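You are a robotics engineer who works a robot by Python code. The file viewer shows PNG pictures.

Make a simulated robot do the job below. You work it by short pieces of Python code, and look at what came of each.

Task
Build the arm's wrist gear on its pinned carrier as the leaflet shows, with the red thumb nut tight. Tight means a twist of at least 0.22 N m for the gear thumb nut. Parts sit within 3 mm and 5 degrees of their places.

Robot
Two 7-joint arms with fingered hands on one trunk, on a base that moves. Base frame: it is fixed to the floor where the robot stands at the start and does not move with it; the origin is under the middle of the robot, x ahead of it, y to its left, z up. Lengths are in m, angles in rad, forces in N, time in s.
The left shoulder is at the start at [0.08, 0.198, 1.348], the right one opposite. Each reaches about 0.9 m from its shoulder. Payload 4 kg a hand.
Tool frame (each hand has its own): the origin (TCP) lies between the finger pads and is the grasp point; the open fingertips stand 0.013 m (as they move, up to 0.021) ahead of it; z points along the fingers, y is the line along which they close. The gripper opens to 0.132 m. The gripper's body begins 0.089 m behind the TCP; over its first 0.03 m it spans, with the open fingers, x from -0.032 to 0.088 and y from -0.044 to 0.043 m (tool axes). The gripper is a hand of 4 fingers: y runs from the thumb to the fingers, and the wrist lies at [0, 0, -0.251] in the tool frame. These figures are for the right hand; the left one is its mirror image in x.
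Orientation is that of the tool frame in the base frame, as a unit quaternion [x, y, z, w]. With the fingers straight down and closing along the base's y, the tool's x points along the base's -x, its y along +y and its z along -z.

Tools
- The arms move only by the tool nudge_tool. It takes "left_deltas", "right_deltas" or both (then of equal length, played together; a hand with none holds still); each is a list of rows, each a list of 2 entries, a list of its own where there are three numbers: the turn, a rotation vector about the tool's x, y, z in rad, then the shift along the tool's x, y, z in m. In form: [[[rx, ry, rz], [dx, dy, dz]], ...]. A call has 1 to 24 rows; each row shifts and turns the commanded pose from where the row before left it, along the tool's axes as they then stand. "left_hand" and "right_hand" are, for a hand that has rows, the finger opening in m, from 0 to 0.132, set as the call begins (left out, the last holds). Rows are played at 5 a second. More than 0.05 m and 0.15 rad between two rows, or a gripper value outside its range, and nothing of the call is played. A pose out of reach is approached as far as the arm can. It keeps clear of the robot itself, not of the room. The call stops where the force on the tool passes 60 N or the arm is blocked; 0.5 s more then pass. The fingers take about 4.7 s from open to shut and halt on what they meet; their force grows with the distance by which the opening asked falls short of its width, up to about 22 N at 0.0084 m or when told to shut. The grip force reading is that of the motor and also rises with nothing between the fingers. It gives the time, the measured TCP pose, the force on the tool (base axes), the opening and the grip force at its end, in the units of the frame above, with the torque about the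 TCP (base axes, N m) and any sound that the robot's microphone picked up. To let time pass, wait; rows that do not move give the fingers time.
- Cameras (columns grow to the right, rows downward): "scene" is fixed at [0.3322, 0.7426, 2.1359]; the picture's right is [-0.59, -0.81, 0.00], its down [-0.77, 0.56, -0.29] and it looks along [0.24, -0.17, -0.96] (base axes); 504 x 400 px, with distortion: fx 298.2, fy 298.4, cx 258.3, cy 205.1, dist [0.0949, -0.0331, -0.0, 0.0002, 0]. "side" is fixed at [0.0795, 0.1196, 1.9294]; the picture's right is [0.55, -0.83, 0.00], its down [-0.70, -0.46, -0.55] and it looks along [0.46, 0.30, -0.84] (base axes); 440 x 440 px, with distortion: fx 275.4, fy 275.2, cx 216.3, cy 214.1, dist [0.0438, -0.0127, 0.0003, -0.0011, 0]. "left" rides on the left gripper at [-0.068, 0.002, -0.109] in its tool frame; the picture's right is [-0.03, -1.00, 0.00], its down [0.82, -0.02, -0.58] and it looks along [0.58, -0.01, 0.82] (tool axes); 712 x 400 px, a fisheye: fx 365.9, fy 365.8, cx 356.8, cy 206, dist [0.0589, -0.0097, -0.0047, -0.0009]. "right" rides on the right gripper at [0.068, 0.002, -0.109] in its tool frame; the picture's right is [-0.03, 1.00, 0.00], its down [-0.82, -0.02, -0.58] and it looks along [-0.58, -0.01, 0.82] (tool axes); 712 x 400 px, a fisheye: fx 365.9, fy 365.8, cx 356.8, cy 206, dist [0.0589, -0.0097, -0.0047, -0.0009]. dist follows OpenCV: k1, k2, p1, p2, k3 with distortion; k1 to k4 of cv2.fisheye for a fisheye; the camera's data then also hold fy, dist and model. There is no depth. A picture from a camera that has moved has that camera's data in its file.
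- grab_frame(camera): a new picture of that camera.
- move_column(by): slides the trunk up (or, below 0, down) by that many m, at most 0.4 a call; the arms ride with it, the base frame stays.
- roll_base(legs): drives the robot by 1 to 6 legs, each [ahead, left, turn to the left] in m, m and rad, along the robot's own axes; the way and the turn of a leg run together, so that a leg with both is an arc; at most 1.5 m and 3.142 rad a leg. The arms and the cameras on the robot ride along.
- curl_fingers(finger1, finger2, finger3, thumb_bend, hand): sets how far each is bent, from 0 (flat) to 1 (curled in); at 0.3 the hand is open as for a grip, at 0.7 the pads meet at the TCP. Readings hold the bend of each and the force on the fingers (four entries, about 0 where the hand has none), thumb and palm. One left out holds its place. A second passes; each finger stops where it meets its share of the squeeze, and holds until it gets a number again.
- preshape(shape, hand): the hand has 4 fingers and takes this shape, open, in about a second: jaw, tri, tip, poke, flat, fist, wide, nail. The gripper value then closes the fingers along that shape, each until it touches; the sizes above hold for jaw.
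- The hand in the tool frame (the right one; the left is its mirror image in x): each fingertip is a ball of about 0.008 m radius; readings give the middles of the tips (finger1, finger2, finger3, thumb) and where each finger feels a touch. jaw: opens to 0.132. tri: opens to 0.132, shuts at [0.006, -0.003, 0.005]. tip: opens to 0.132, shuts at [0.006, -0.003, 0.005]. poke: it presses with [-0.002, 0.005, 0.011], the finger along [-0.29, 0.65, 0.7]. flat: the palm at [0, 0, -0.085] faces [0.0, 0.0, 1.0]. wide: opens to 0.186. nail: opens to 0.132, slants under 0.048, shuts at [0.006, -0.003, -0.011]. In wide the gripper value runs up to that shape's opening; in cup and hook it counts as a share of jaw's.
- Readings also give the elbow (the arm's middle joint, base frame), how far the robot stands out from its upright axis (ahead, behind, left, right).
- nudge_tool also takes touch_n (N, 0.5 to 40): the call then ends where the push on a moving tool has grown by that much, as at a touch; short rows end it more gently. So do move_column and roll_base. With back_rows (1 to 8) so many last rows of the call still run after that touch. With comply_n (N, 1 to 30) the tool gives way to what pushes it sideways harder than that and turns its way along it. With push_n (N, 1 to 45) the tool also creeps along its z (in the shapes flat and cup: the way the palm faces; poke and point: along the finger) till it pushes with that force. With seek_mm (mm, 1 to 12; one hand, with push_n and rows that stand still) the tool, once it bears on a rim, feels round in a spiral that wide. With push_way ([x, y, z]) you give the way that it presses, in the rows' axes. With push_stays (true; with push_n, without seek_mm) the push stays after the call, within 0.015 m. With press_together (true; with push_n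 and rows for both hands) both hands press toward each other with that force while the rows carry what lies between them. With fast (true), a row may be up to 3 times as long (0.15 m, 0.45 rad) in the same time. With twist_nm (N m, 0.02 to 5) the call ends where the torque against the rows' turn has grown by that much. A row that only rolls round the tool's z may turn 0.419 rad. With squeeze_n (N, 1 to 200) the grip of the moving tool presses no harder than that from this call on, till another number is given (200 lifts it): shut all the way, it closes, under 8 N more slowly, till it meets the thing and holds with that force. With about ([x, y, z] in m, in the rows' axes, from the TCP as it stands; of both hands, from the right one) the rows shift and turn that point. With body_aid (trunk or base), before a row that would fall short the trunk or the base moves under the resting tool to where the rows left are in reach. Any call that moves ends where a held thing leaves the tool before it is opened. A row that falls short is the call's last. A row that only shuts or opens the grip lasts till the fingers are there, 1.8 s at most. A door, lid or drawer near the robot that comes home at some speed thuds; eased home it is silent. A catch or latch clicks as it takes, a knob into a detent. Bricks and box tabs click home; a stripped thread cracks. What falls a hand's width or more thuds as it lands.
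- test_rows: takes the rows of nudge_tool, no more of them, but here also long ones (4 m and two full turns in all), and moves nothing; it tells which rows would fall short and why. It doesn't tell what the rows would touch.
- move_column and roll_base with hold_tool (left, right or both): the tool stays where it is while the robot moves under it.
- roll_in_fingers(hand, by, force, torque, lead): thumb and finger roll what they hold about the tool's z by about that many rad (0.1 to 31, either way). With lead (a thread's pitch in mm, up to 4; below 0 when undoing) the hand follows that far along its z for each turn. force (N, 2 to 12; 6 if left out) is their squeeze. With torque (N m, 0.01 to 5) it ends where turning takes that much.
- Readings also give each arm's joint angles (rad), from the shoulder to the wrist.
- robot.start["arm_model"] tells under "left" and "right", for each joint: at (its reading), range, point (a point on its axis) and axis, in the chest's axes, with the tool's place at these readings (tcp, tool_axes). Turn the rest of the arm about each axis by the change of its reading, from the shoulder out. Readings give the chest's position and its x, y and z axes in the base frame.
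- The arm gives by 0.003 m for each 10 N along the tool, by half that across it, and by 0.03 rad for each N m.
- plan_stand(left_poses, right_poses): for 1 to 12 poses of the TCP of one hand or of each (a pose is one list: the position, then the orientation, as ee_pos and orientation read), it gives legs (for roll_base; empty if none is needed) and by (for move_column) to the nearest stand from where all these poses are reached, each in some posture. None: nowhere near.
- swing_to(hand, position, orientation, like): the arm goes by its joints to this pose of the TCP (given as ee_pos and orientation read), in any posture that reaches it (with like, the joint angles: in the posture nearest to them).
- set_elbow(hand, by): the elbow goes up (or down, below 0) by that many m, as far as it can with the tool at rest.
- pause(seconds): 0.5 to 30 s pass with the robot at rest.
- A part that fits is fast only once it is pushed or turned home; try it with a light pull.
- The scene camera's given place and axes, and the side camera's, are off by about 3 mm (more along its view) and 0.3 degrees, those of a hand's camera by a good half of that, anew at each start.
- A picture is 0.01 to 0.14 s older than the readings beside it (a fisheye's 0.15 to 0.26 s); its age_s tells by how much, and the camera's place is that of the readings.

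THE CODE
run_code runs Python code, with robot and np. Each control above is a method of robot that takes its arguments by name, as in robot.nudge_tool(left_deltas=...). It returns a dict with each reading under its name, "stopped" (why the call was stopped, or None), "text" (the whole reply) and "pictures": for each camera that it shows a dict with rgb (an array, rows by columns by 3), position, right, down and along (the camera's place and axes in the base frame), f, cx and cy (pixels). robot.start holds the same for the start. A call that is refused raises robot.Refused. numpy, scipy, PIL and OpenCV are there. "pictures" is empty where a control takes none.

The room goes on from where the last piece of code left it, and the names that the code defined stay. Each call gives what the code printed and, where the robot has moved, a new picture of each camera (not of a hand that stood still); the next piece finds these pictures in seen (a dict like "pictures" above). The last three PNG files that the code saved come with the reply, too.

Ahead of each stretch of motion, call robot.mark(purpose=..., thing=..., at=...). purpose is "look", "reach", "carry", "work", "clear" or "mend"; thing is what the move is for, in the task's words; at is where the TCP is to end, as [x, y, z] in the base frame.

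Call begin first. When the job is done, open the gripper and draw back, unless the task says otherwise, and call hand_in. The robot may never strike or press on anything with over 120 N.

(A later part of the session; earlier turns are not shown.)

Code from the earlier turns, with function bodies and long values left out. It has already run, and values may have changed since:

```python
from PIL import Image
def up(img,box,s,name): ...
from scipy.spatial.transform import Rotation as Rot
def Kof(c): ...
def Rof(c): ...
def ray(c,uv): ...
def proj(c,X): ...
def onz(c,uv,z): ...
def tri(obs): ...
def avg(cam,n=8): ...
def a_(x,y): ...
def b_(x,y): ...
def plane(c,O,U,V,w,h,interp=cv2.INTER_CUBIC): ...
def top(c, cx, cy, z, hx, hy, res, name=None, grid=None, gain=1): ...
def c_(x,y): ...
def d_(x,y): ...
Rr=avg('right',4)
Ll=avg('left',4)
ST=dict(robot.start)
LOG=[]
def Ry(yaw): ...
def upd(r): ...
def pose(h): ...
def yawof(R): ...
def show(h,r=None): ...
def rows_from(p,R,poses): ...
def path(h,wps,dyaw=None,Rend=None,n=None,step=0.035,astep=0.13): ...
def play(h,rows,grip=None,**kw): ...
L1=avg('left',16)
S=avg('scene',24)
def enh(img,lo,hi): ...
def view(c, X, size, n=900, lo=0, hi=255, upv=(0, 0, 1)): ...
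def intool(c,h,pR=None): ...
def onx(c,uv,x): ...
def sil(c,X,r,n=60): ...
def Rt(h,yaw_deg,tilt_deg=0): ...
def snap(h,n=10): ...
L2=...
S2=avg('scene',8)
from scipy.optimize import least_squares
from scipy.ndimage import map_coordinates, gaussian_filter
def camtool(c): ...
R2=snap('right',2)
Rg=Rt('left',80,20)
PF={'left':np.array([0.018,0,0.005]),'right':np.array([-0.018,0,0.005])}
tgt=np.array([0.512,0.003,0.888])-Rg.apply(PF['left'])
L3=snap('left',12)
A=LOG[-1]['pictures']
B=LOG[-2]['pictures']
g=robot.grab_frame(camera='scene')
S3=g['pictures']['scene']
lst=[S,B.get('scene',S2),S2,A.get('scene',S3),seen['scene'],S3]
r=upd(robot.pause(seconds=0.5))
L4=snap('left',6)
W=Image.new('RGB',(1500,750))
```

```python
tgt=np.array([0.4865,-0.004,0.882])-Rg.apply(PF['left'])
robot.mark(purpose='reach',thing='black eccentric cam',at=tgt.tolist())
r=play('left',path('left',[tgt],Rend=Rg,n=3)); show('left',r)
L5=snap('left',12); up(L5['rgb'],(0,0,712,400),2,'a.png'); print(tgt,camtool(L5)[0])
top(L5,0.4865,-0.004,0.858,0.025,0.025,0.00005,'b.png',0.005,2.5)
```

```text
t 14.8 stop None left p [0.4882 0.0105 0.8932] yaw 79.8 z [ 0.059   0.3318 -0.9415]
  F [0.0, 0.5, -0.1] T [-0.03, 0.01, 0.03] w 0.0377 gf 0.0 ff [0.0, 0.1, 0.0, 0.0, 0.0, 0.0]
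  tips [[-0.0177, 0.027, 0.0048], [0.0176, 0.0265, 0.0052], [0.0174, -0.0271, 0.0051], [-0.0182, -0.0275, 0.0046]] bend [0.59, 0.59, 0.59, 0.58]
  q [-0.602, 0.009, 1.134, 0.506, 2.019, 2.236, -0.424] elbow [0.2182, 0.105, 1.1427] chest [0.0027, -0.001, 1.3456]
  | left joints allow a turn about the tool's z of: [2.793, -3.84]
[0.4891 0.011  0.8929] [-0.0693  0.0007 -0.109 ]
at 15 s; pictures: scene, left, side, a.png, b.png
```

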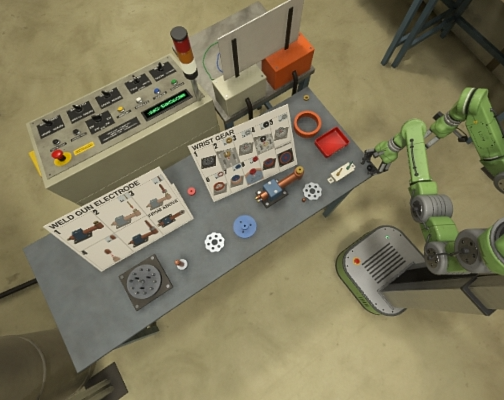

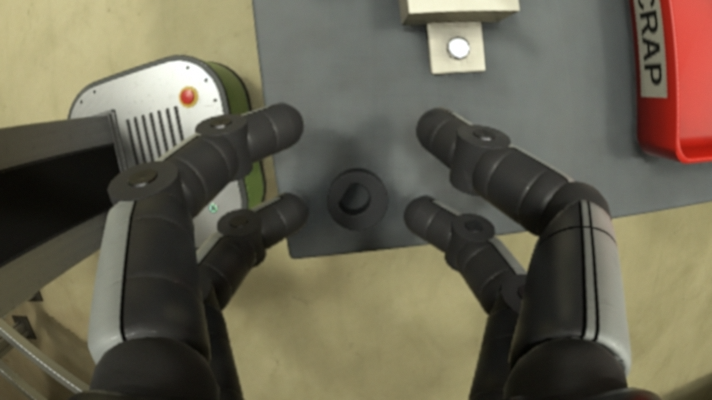

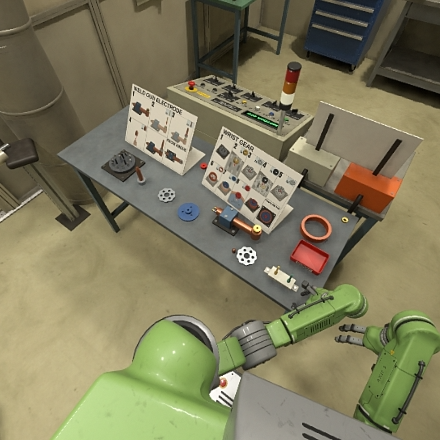

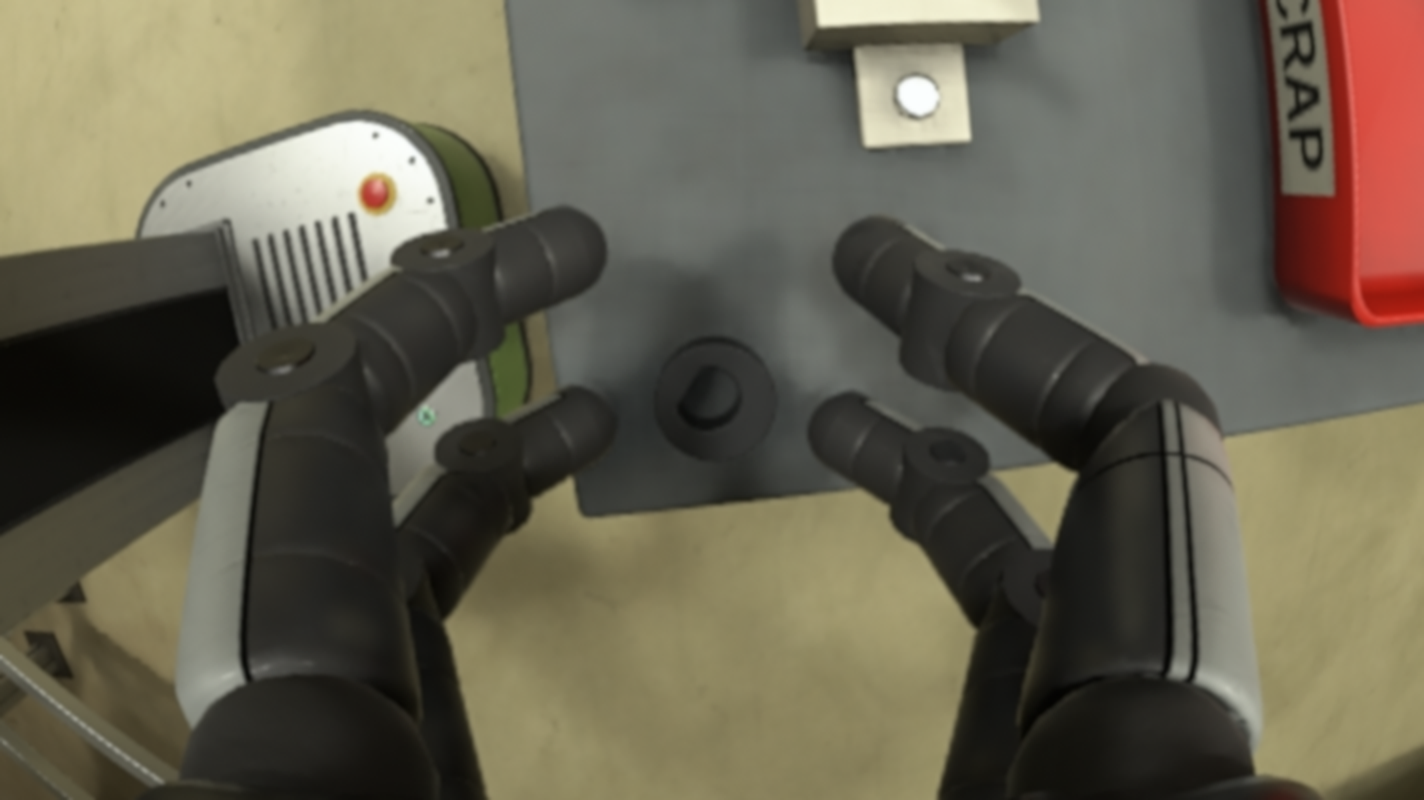

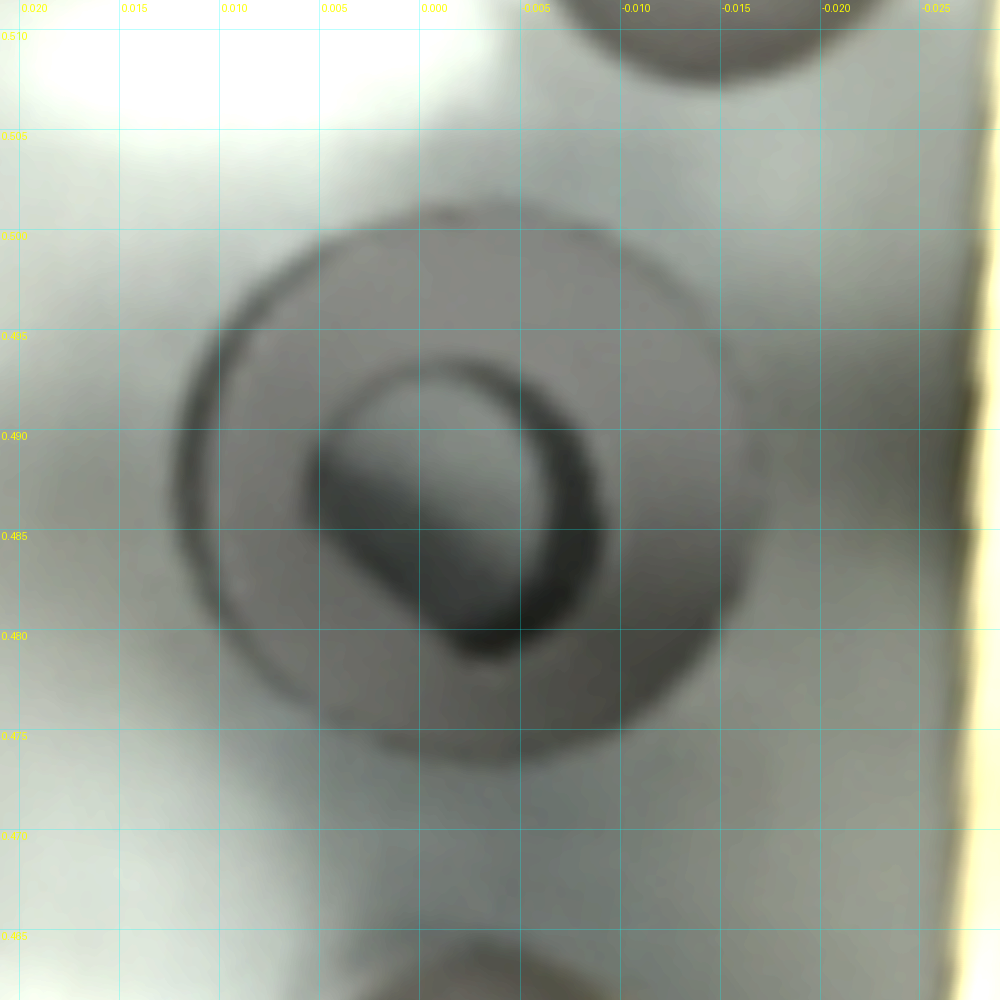

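```python
def gray(c): return c['rgb'].astype(float).mean(2)
def samp(img,uv): return map_coordinates(img,[uv[...,1],uv[...,0]],order=3,mode='nearest')
def mk(c,t,Rc):
    d=dict(c); M=Rc.as_matrix(); d['position']=np.array(t); d['right'],d['down'],d['along']=M[:,0],M[:,1],M[:,2]; return d
EXT={}
EXT['left']=(np.mean([camtool(c)[0] for c in (Ll,L1,L2,L3,L5)],0),Rot.concatenate([camtool(c)[1] for c in (Ll,L1,L2,L3,L5)]).mean())
EXT['right']=camtool(Rr)
EXT0=dict(EXT); print(EXT0['left'][0],EXT0['right'][0])
def balledges(c,ct,X,arc,w=7):
    cen=proj(ct,X)[0]; P_=sil(ct,X,0.008,73)[:-1]; g=np.log(gaussian_filter(gray(c),0.5)+8); out=[]
    for q in P_:
        n=(q-cen)/np.linalg.norm(q-cen); a=np.degrees(np.arctan2(-n[1],n[0]))
        if not (0<=(a-arc[0])%360<=(arc[1]-arc[0])): continue
        s=np.arange(-w,w,0.1); v=np.gradient(samp(np.exp(g),q+s[:,None]*n)); i=np.argmax(v)
        if 0<i<len(s)-1 and v[i]>0.3: out.append(q+s[i]*n)
    return np.array(out)
def calib(h,items,t0,draw=None):
    x=np.r_[t0-EXT0[h][0],0,0,0,0.008]
    def ext(x): return EXT0[h][0]+x[:3],EXT0[h][1]*Rot.from_rotvec(x[3:6])
    for w in (5,2.5):
        E=[]
        for c,wide in items:
            ct=mk(c,*ext(x))
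            for X in c['tips']:
                left=proj(ct,X)[0,0]<357
                arc=((-10,110) if left else (70,190)) if wide else ((-60,70) if left else (110,235))
                e=balledges(c,ct,X,arc,w)
                if len(e)>8: E.append((c,X,e))
        def res(y):
            out=[y[:3]/0.002,y[3:6]/0.003,[(y[6]-0.008)/0.0005]]
            for k,(c,X,e) in enumerate(E):
                dX=y[7+3*k:10+3*k]; ct=mk(c,*ext(y)); d=ray(ct,e); v=X+dX-ct['position']
                out+= [(np.linalg.norm(np.cross(d,v),axis=1)-y[6])/0.0002,dX/0.0003]
            return np.concatenate(out)
        s=least_squares(res,np.r_[x,np.zeros(3*len(E))],loss='soft_l1',x_scale=0.001); x=s.x[:7]
    C=np.linalg.inv(s.jac.T@s.jac)
    print(h,'t',ext(x)[0],'rot',x[3:6],'r',x[6],'sd',np.sqrt(np.diag(C))[:7],'rms',np.sqrt(np.mean(s.fun**2)),len(E))
    print((s.x[7:].reshape(-1,3)*1000).round(2).tolist())
    return ext(x)
EXT['left']=calib('left',[(Ll,1),(L1,0),(L5,0)],np.array([-0.067,0.002,-0.11]))
EXT['right']=calib('right',[(Rr,1)],np.array([0.068,0.002,-0.11]))
def cal(c,h):
    p,R=c['pose']; return mk(c,p+R.apply(EXT[h][0]),R*EXT[h][1])
obs=[(L1,(424.5,58.5)),(L2,(323.5,94.8)),(L3,(403,68.7)),(L5,(458.2,47.5))]
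print(tri(obs)); print(tri([(cal(c,'left'),u) for c,u in obs]))
obs=[(L1,(409.3,77.8)),(L2,(349.5,112.5)),(L3,(431.3,90.8)),(L5,(485.5,71))]
print(tri(obs)); print(tri([(cal(c,'left'),u) for c,u in obs]))
```

```text
[-0.0689  0.0025 -0.1102] [ 0.069   0.0023 -0.1097]
left t [-0.0662  0.0019 -0.1093] rot [0.0044 0.0002 0.0013] r 0.007796853771733462 sd [0.0007 0.0004 0.0005 0.0058 0.0026 0.002  0.0001] rms 0.8891493701887561 12
[[-0.03, -0.11, 0.07], [0.23, -0.15, -0.06], [0.36, -0.08, -0.29], [-0.19, 0.3, 0.26], [-0.18, 0.11, 0.05], [0.19, -0.42, -0.24], [-0.09, 0.0, 0.04], [-0.45, -0.18, 0.02], [-0.85, -0.45, 0.23], [0.26, 0.28, -0.11], [0.65, 0.65, -0.12], [-0.14, 0.22, 0.11]]
right t [ 0.0693  0.0025 -0.11  ] rot [ 0.0001  0.001  -0.0003] r 0.007912437582943523 sd [0.0004 0.0005 0.0004 0.0029 0.003  0.0021 0.0001] rms 0.642918153088194 4
[[0.01, 0.05, -0.01], [-0.06, -0.15, 0.05], [-0.27, 0.14, -0.09], [0.44, -0.04, 0.05]]
(array([0.5399, 0.0576, 0.86  ]), [array([2.54, 2.33]), array([0.33, 0.67]), array([-0.98,  0.41]), array([-2.65,  2.47])])
(array([0.5399, 0.0567, 0.8617]), [array([-1.46, -0.47]), array([0.65, 0.39]), array([-1.36, -0.01]), array([ 1.28, -2.57])])
(array([0.5517, 0.0465, 0.8583]), [array([1.69, 2.08]), array([0.09, 0.46]), array([-0.86, -0.05]), array([-2.23,  1.91])])
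(array([0.5515, 0.0457, 0.8604]), [array([-2.15, -0.55]), array([0.28, 0.24]), array([-1.05, -0.31]), array([ 1.55, -3.05])])
at 15 s; pictures: none, as the robot has not moved
```

```python
uv=proj(L5,[0.4873,-0.0032,0.858])[0]
X=onz(cal(L5,'left'),uv,0.864); print(uv,X)
tgt=np.array([X[0],X[1],0.870])-Rg.apply(PF['left'])
p,R=pose('left')
poses=[(p+(tgt-p)*x,Rg) for x in (0.35,0.7,1)]+[(tgt-[0,0,0.0015*i],Rg) for i in range(1,12)]
robot.mark(purpose='reach',thing='black eccentric cam',at=(tgt-[0,0,0.007]).tolist())
r=play('left',rows_from(p,R,poses),touch_n=3); show('left',r)
L6=snap('left',12); up(L6['rgb'],(178,80,534,280),4,'a.png')
p,R=pose('left'); print('pinch',p+R.apply(PF['left']))
top(cal(L6,'left'),0.4865,-0.004,0.864,0.035,0.035,0.00007,'b.png',0.005,2.5)
```

```text
[357.2772 201.4334] [ 0.4863 -0.0041  0.864 ]
t 16.4 stop stopped in row 6 (left hand): the force on the tool changed by as much as was asked; the commanded pose now lies on the row's line, as far along as the tool got left p [0.4906 0.011  0.8812] yaw 79.8 z [ 0.0585  0.3415 -0.938 ]
  F [0.7, -0.6, 0.1] T [0.03, 0.04, 0.04] w 0.0382 gf 0.0 ff [0.0, 0.2, 0.0, 0.1, 0.0, 0.1]
  tips [[-0.0177, 0.027, 0.0048], [0.0176, 0.0265, 0.0052], [0.0174, -0.0271, 0.0051], [-0.0182, -0.0275, 0.0046]] bend [0.59, 0.58, 0.58, 0.58]
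  q [-0.602, 0.024, 1.091, 0.511, 2.033, 2.204, -0.398] elbow [0.2239, 0.102, 1.1367] chest [0.0032, -0.0011, 1.3456]
  | left joints allow a turn about the tool's z of: [2.793, -3.84]
  | stopped in row 6 (left hand): the force on the tool changed by as much as was asked; the commanded pose now lies on the row's line, as far along as the tool got
pinch [ 0.4879 -0.0039  0.8703]
at 16 s; pictures: scene, left, side, a.png, b.png
```

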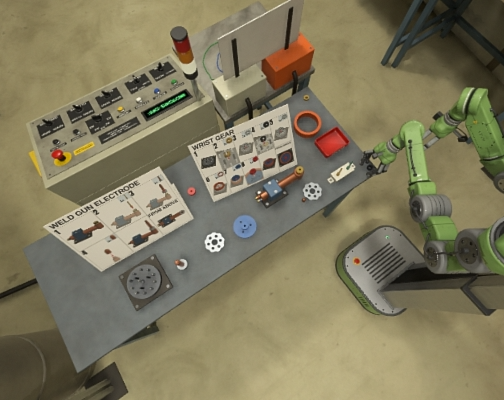

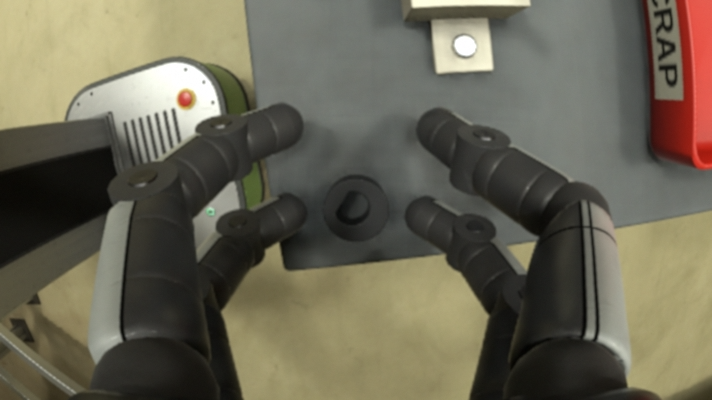

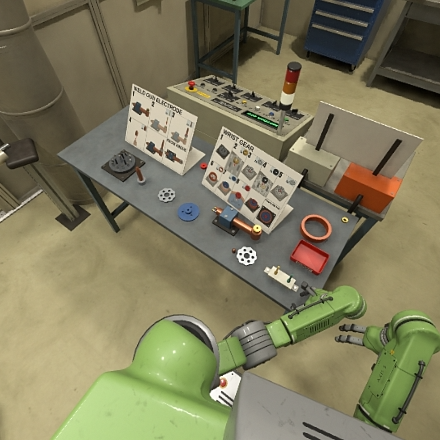

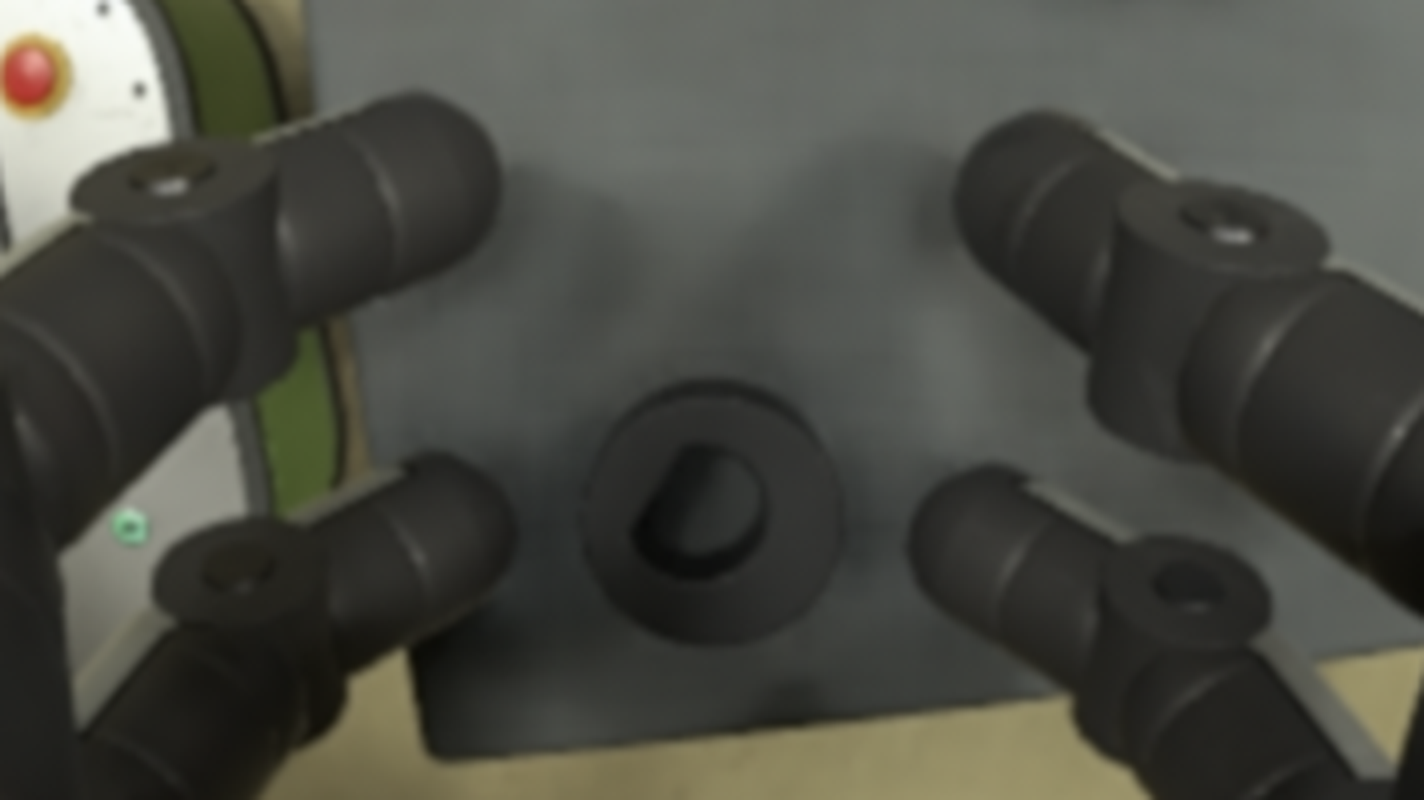

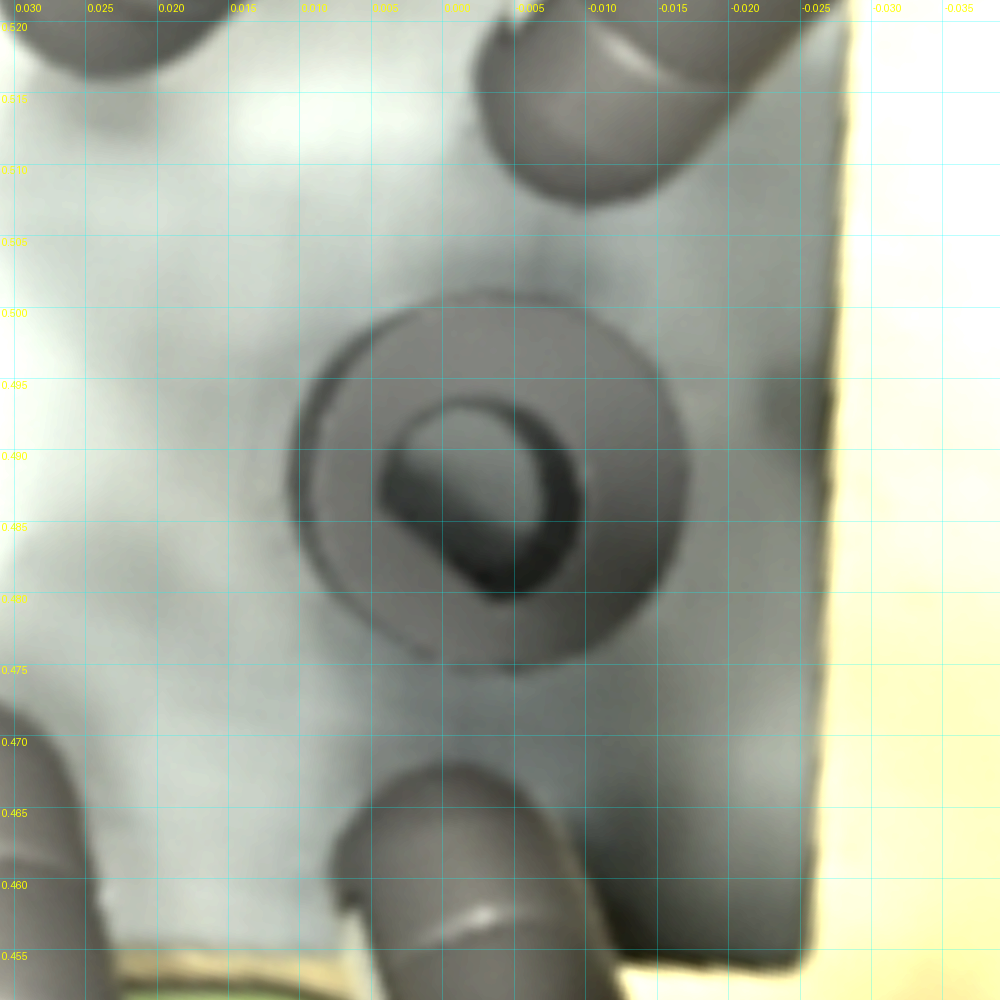

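```python
def down(h): return pose(h)[1].inv().apply([0,0,-1]).tolist()
def wrow(h,d): return [[0,0,0],pose(h)[1].inv().apply(d).tolist()]
Z=[[0,0,0],[0,0,0]]
robot.mark(purpose='reach',thing='black eccentric cam',at=pose('left')[0].tolist())
r=upd(robot.nudge_tool(left_deltas=[wrow('left',[0.0002,0.0012,0])]+[Z]*6,left_hand=0.0,squeeze_n=10,push_n=5,push_way=down('left'))); show('left',r)
L7=snap('left',12); up(enh(L7['rgb'],0,160),(178,80,534,280),4,'a.png')
p,R=pose('left'); print('pinch',p+R.apply(PF['left']))
```

```text
t 18.3 stop None left p [0.4905 0.0135 0.8819] yaw 79.8 z [ 0.0613  0.3413 -0.938 ]
  F [0.0, -0.5, 1.1] T [-0.01, 0.01, 0.01] w 0.0067 gf 3.6 ff [0.1, 2.1, 2.0, 0.1, 0.0, 0.0]
  tips [[-0.0179, 0.0063, 0.005], [0.0174, 0.0189, 0.0062], [0.0179, -0.0203, 0.0052], [-0.0172, -0.0078, 0.0042]] bend [0.71, 0.63, 0.63, 0.7]
  q [-0.6, 0.019, 1.093, 0.515, 2.033, 2.204, -0.4] elbow [0.2205, 0.1029, 1.1402] chest [0.0026, -0.0009, 1.3456]
  | left_touch: [-, [0.0211, 0.0139, 0.0082], [0.0199, -0.0133, 0.007], -]
  | left joints allow a turn about the tool's z of: [2.793, -3.84]
pinch [ 0.4878 -0.0014  0.871 ]
at 19 s; pictures: scene, left, side, a.png
```

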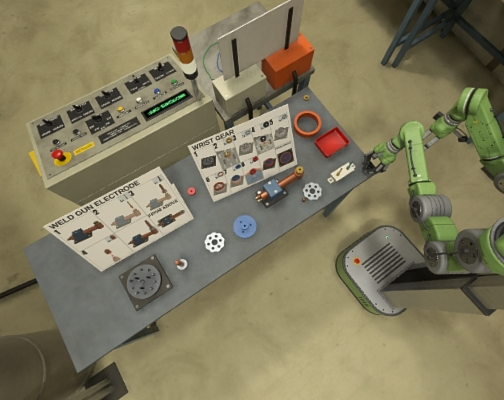

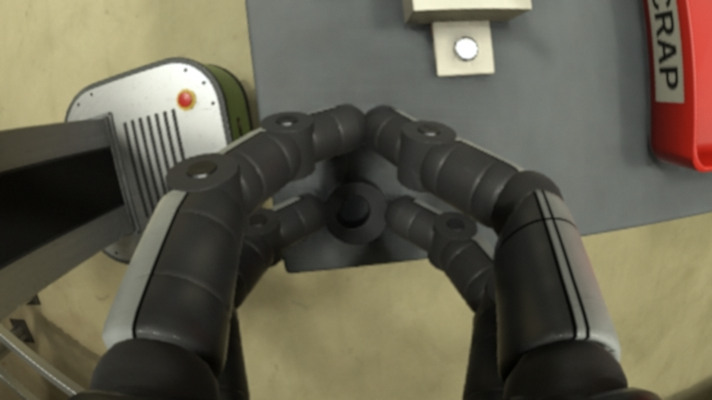

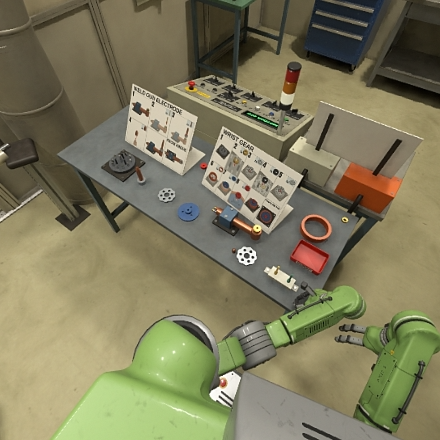

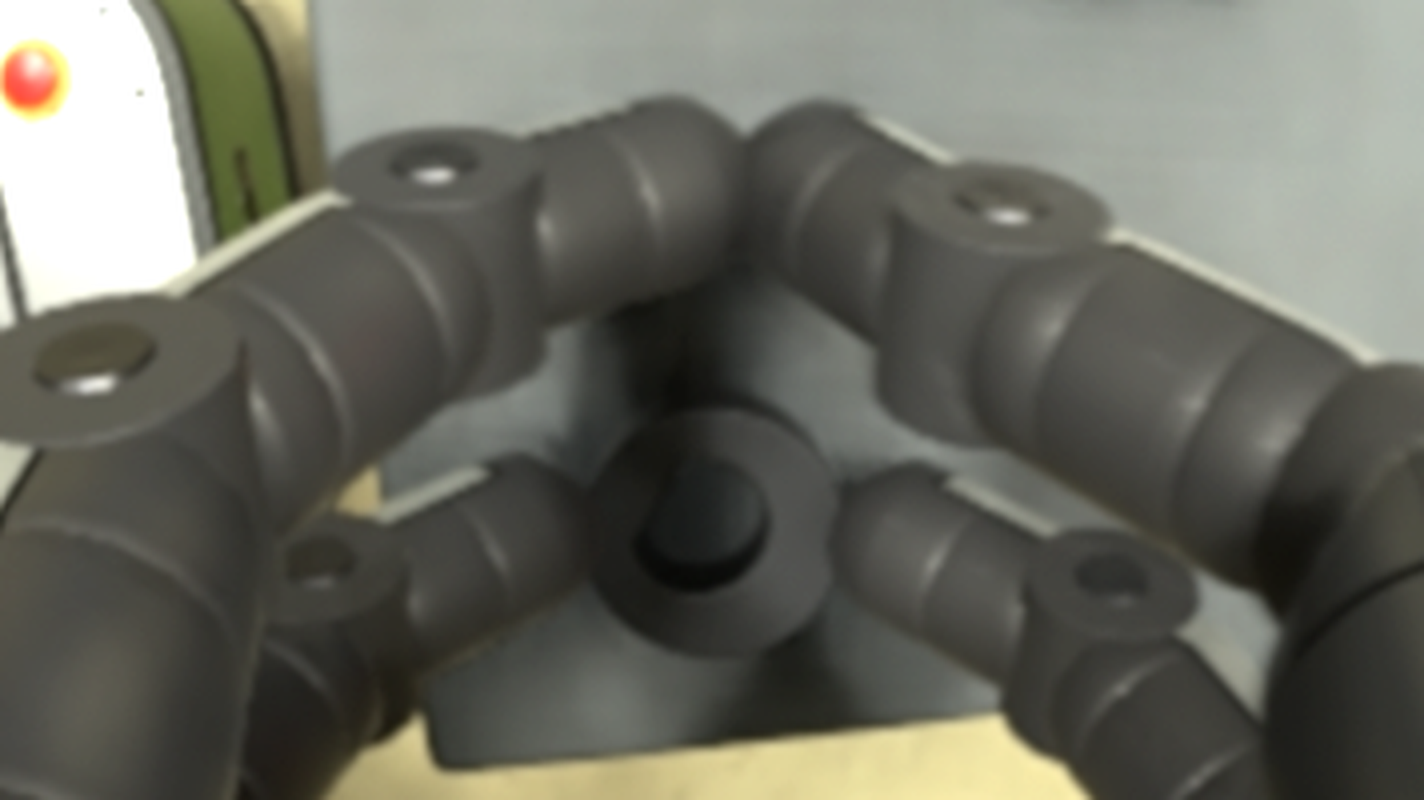

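```python
r=upd(robot.nudge_tool(left_deltas=[Z]*3,push_n=8,push_way=down('left'))); show('left',r)
def pinch(h):
    p,R=pose(h); T=np.array(ST[h+'_fingertips']); return p+R.apply((T[1]+T[2])/2), T[1,1]-T[2,1]
print(pinch('left'))
r=upd(robot.nudge_tool(left_deltas=[Z]*3,left_hand=0.0,squeeze_n=20)); show('left',r)
print(pinch('left'))
L8=snap('left',12); up(enh(L8['rgb'],0,160),(178,80,534,280),4,'a.png')
```

```text
t 22.3 stop None left p [0.4903 0.0126 0.8814] yaw 79.7 z [ 0.0625  0.3369 -0.9394]
  F [-1.9, 1.6, 7.7] T [-0.12, 0.15, -0.05] w 0.0088 gf 3.0 ff [0.0, 9.1, 5.6, 0.1, 0.0, 0.0]
  tips [[-0.0182, 0.0053, 0.005], [0.018, 0.0188, 0.0052], [0.0177, -0.0184, 0.0051], [-0.0172, -0.0078, 0.0042]] bend [0.71, 0.63, 0.64, 0.69]
  q [-0.599, 0.026, 1.086, 0.517, 2.04, 2.199, -0.398] elbow [0.222, 0.1001, 1.1349] chest [0.0015, -0.0014, 1.3472]
  | left_touch: [-, [0.0211, 0.0157, 0.0111], [0.0217, -0.0139, 0.0089], -]
  | left joints allow a turn about the tool's z of: [2.793, -3.665]
(array([ 0.4874, -0.0021,  0.8704]), np.float64(0.0372))
t 23.3 stop None left p [0.4901 0.0126 0.8814] yaw 79.6 z [ 0.0656  0.3368 -0.9393]
  F [-0.7, 1.4, 7.6] T [-0.14, 0.1, -0.01] w 0.0088 gf 2.9 ff [0.0, 8.9, 5.4, 0.1, 0.1, 0.0]
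  tips [[-0.0184, 0.0052, 0.004], [0.018, 0.0188, 0.0052], [0.0177, -0.0184, 0.0051], [-0.0172, -0.0078, 0.0042]] bend [0.71, 0.63, 0.64, 0.69]
  q [-0.599, 0.024, 1.086, 0.517, 2.04, 2.197, -0.396] elbow [0.222, 0.1001, 1.1349] chest [0.0014, -0.0014, 1.3472]
  | left_touch: [-, [0.021, 0.0156, 0.0109], [0.02, -0.0145, 0.0089], -]
  | left joints allow a turn about the tool's z of: [2.793, -3.665]
(array([ 0.4872, -0.0021,  0.8704]), np.float64(0.0372))
at 24 s; pictures: scene, side, a.png
```

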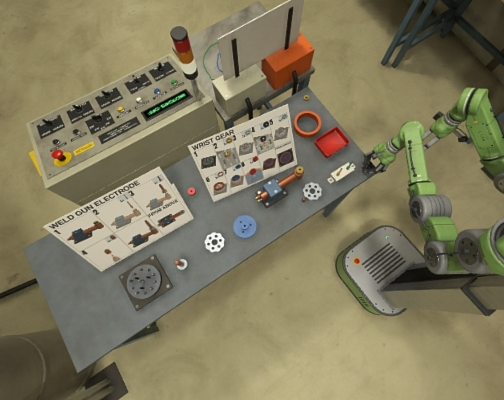

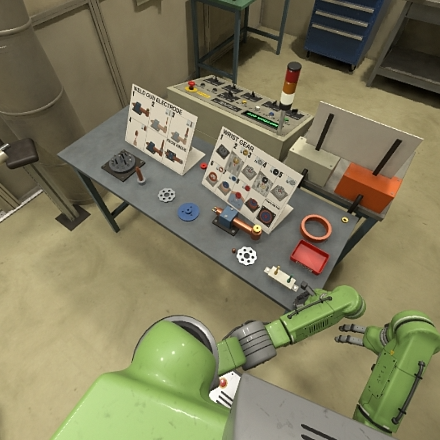

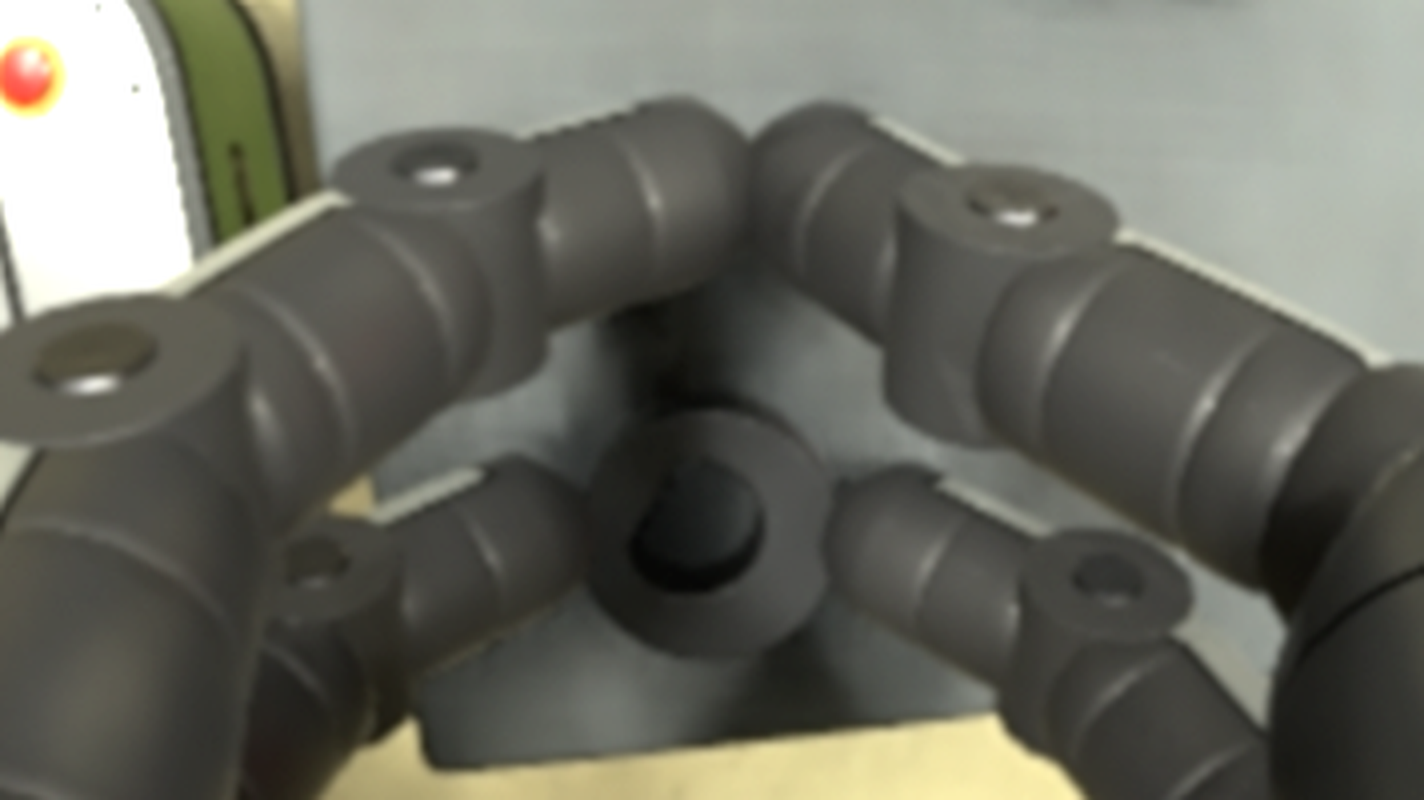

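```python
robot.mark(purpose='carry',thing='black eccentric cam',at=(pose('left')[0]+[0.003,0.002,0.012]).tolist())
r=upd(robot.nudge_tool(left_deltas=[wrow('left',[0,0,0.003]),wrow('left',[0,0,0.005]),wrow('left',[0.003,0.002,0.006])])); show('left',r)
print(pinch('left'))
L9=snap('left',12); up(enh(L9['rgb'],0,160),(178,80,534,280),4,'a.png')
```

```text
t 25.1 stop None left p [0.4934 0.0155 0.8912] yaw 79.8 z [ 0.0628  0.3425 -0.9374]
  F [-0.1, -0.4, -0.1] T [-0.01, -0.01, 0.01] w 0.0082 gf 3.2 ff [0.0, 3.2, 3.2, 0.0, 0.0, 0.1]
  tips [[-0.0177, 0.0038, 0.0054], [0.018, 0.0188, 0.0052], [0.0185, -0.0189, 0.005], [-0.0182, -0.0088, 0.0054]] bend [0.71, 0.63, 0.63, 0.69]
  q [-0.595, 0.019, 1.119, 0.508, 2.016, 2.229, -0.426] elbow [0.2204, 0.1033, 1.1417] chest [0.0028, -0.0007, 1.3468]
  | left_touch: [-, [0.0178, 0.0136, 0.0066], [0.0177, -0.0128, 0.0068], -]
  | left joints allow a turn about the tool's z of: [2.793, -3.84]
(array([0.4907, 0.0004, 0.8801]), np.float64(0.0377))
at 26 s; pictures: scene, left, side, a.png
```

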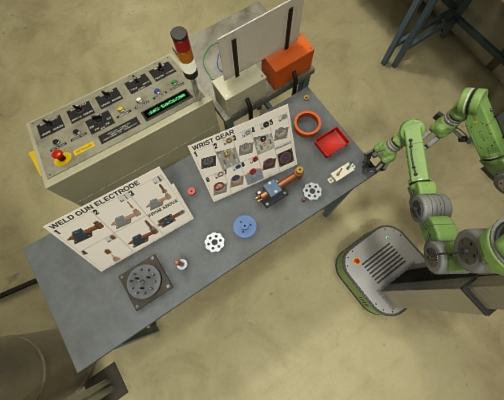

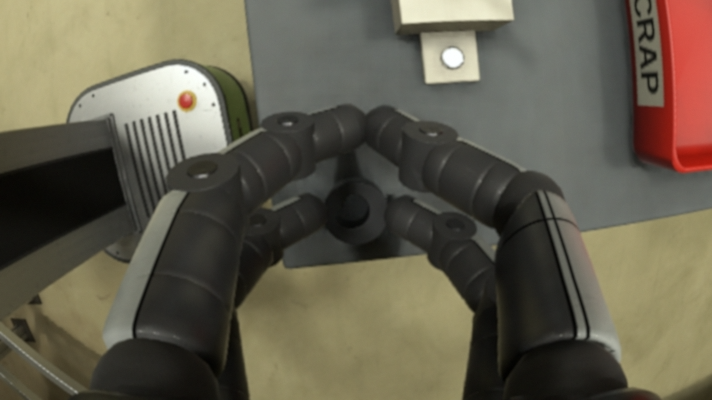

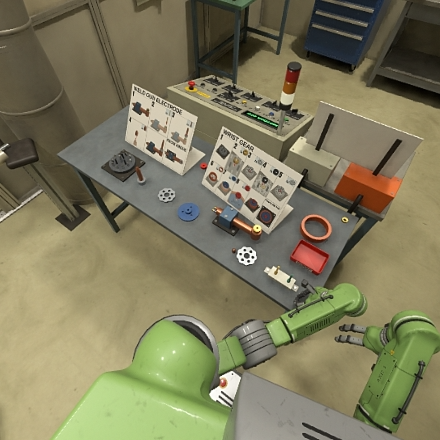

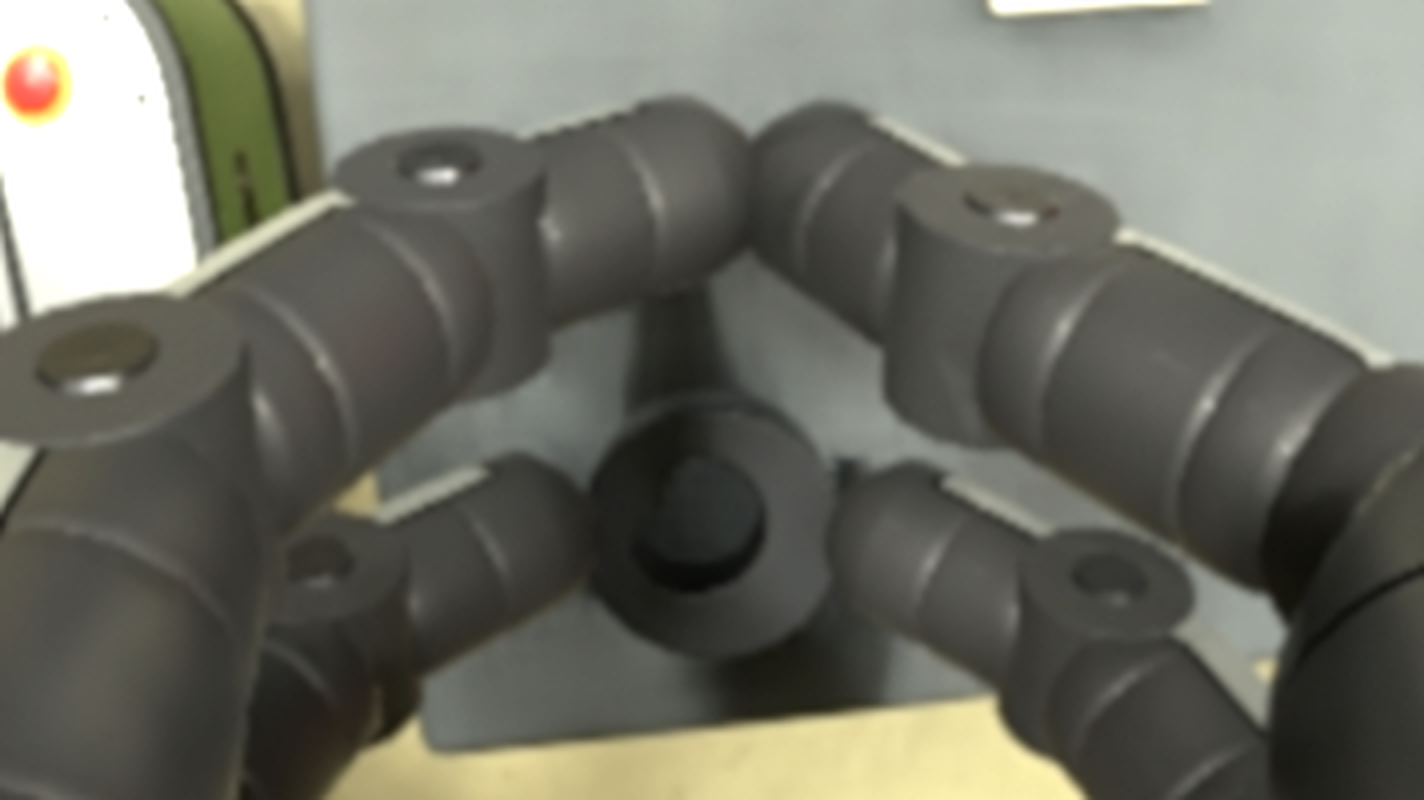

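```python
def both(lr,rr,**kw): return upd(robot.nudge_tool(left_deltas=lr,right_deltas=rr,**kw))
lr=path('left',[[0.50,0.025,0.97],[0.51,0.09,1.02],[0.52,0.23,1.03]],Rend=Rt('left',140,20),n=16)
rr=path('right',[[0.47,-0.185,1.05],[0.54,-0.10,1.10]],Rend=Rt('right',42,0),n=16)
t=robot.test_rows(left_deltas=lr,right_deltas=rr); print(t['text'])
if t['text'].startswith('every row'):
    robot.mark(purpose='carry',thing='black eccentric cam',at=[0.52,0.23,1.03])
    r=both(lr,rr); show('left',r); show('right')
    L10=snap('left',8); up(enh(L10['rgb'],0,160),(178,80,534,280),4,'a.png')
```

```text
right hand would fall short: row 2, 3, 5, 7 (row 2: joint 3, 6 at its end (1 is at the shoulder); short by 0.009 m and 0.035 rad; no clear posture reaches the last pose from here; it does with the base 0.0 m ahead and 0.1 to the left; with body_aid the robot looks for a place from which the rows are in reach)
left fingertips at the last pose, as now bent (base frame): [[0.503, 0.239, 1.031], [0.519, 0.205, 1.019], [0.543, 0.235, 1.019], [0.511, 0.249, 1.031]]
right fingertips at the last pose, as now bent (base frame): [[0.476, -0.056, 1.095], [0.502, -0.032, 1.095], [0.602, -0.142, 1.096], [0.575, -0.166, 1.095]]
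at 28 s; pictures: scene, side
```

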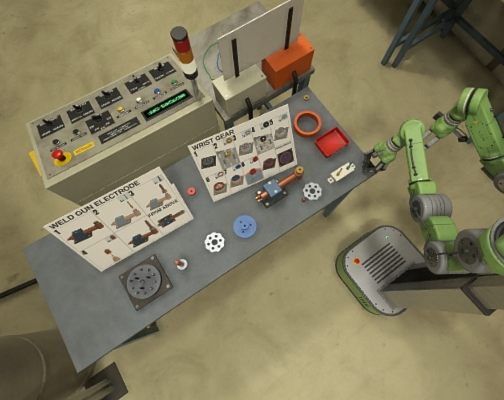

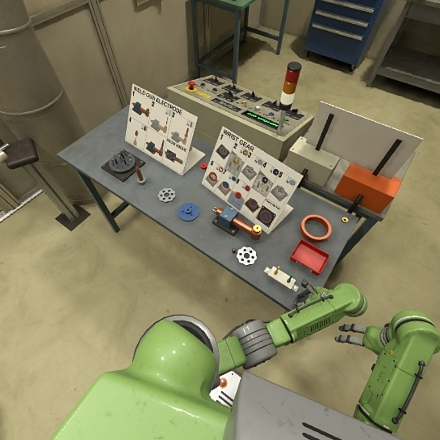

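```python
lr=path('left',[[0.50,0.025,0.97],[0.51,0.09,1.02],[0.52,0.23,1.03]],Rend=Rt('left',140,20),n=16)
rr=path('right',[[0.51,-0.19,1.05],[0.57,-0.10,1.09]],Rend=Rt('right',42,-8),n=16)
t=robot.test_rows(left_deltas=lr,right_deltas=rr); print(t['text'])
if t['text'].startswith('every row'):
    robot.mark(purpose='carry',thing='black eccentric cam',at=[0.52,0.23,1.03])
    r=both(lr,rr); show('left',r); show('right')
    L10=snap('left',8); up(enh(L10['rgb'],0,160),(178,80,534,280),4,'a.png')
```

```text
every row is in reach
left fingertips at the last pose, as now bent (base frame): [[0.503, 0.239, 1.031], [0.519, 0.205, 1.019], [0.543, 0.235, 1.019], [0.511, 0.249, 1.031]]
right fingertips at the last pose, as now bent (base frame): [[0.506, -0.056, 1.083], [0.533, -0.032, 1.088], [0.632, -0.142, 1.088], [0.605, -0.166, 1.083]]
t 34.5 stop None left p [0.5206 0.2296 1.0301] yaw 139.8 z [-0.261   0.2153 -0.941 ]
  F [0.0, 0.3, 0.0] T [0.02, 0.04, 0.02] w 0.0086 gf 2.6 ff [0.0, 3.3, 3.2, 0.0, 0.0, 0.0]
  tips [[-0.0179, 0.0048, 0.0042], [0.018, 0.0188, 0.0052], [0.0185, -0.0189, 0.005], [-0.0182, -0.0088, 0.0054]] bend [0.71, 0.63, 0.63, 0.69]
  q [-0.042, 0.192, 1.457, 0.15, 1.606, 2.868, -0.475] elbow [0.2787, 0.1892, 1.236] chest [0.0047, 0.0004, 1.3494]
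  | left_touch: [-, [0.018, 0.0134, 0.006], [0.0183, -0.0131, 0.0058], -]
  | left joints allow a turn about the tool's z of: [2.618, -3.316]
  | right joints allow a turn about the tool's z of: [3.142, -2.967]
t 34.5 stop None right p [ 0.5683 -0.1004  1.0904] yaw 41.9 z [ 0.1084  0.0907 -0.99  ]
  F [0.7, 0.4, 0.1] T [0.01, 0.0, -0.02] w 0.1321 gf 0.1 ff [0.0, 0.1, 0.0, 0.1, 0.1, 0.0]
  tips [[0.0184, 0.0738, 0.0052], [-0.0179, 0.0748, 0.0048], [-0.0176, -0.0742, 0.0045], [0.0182, -0.0747, 0.0054]] bend [0.3, 0.3, 0.3, 0.3]
  q [-0.162, 0.094, 1.445, 0.574, 2.124, 2.637, -0.059] elbow [0.2645, -0.1704, 1.2149] chest [0.0047, 0.0004, 1.3494]
at 35 s; pictures: scene, right, left, side, a.png
```

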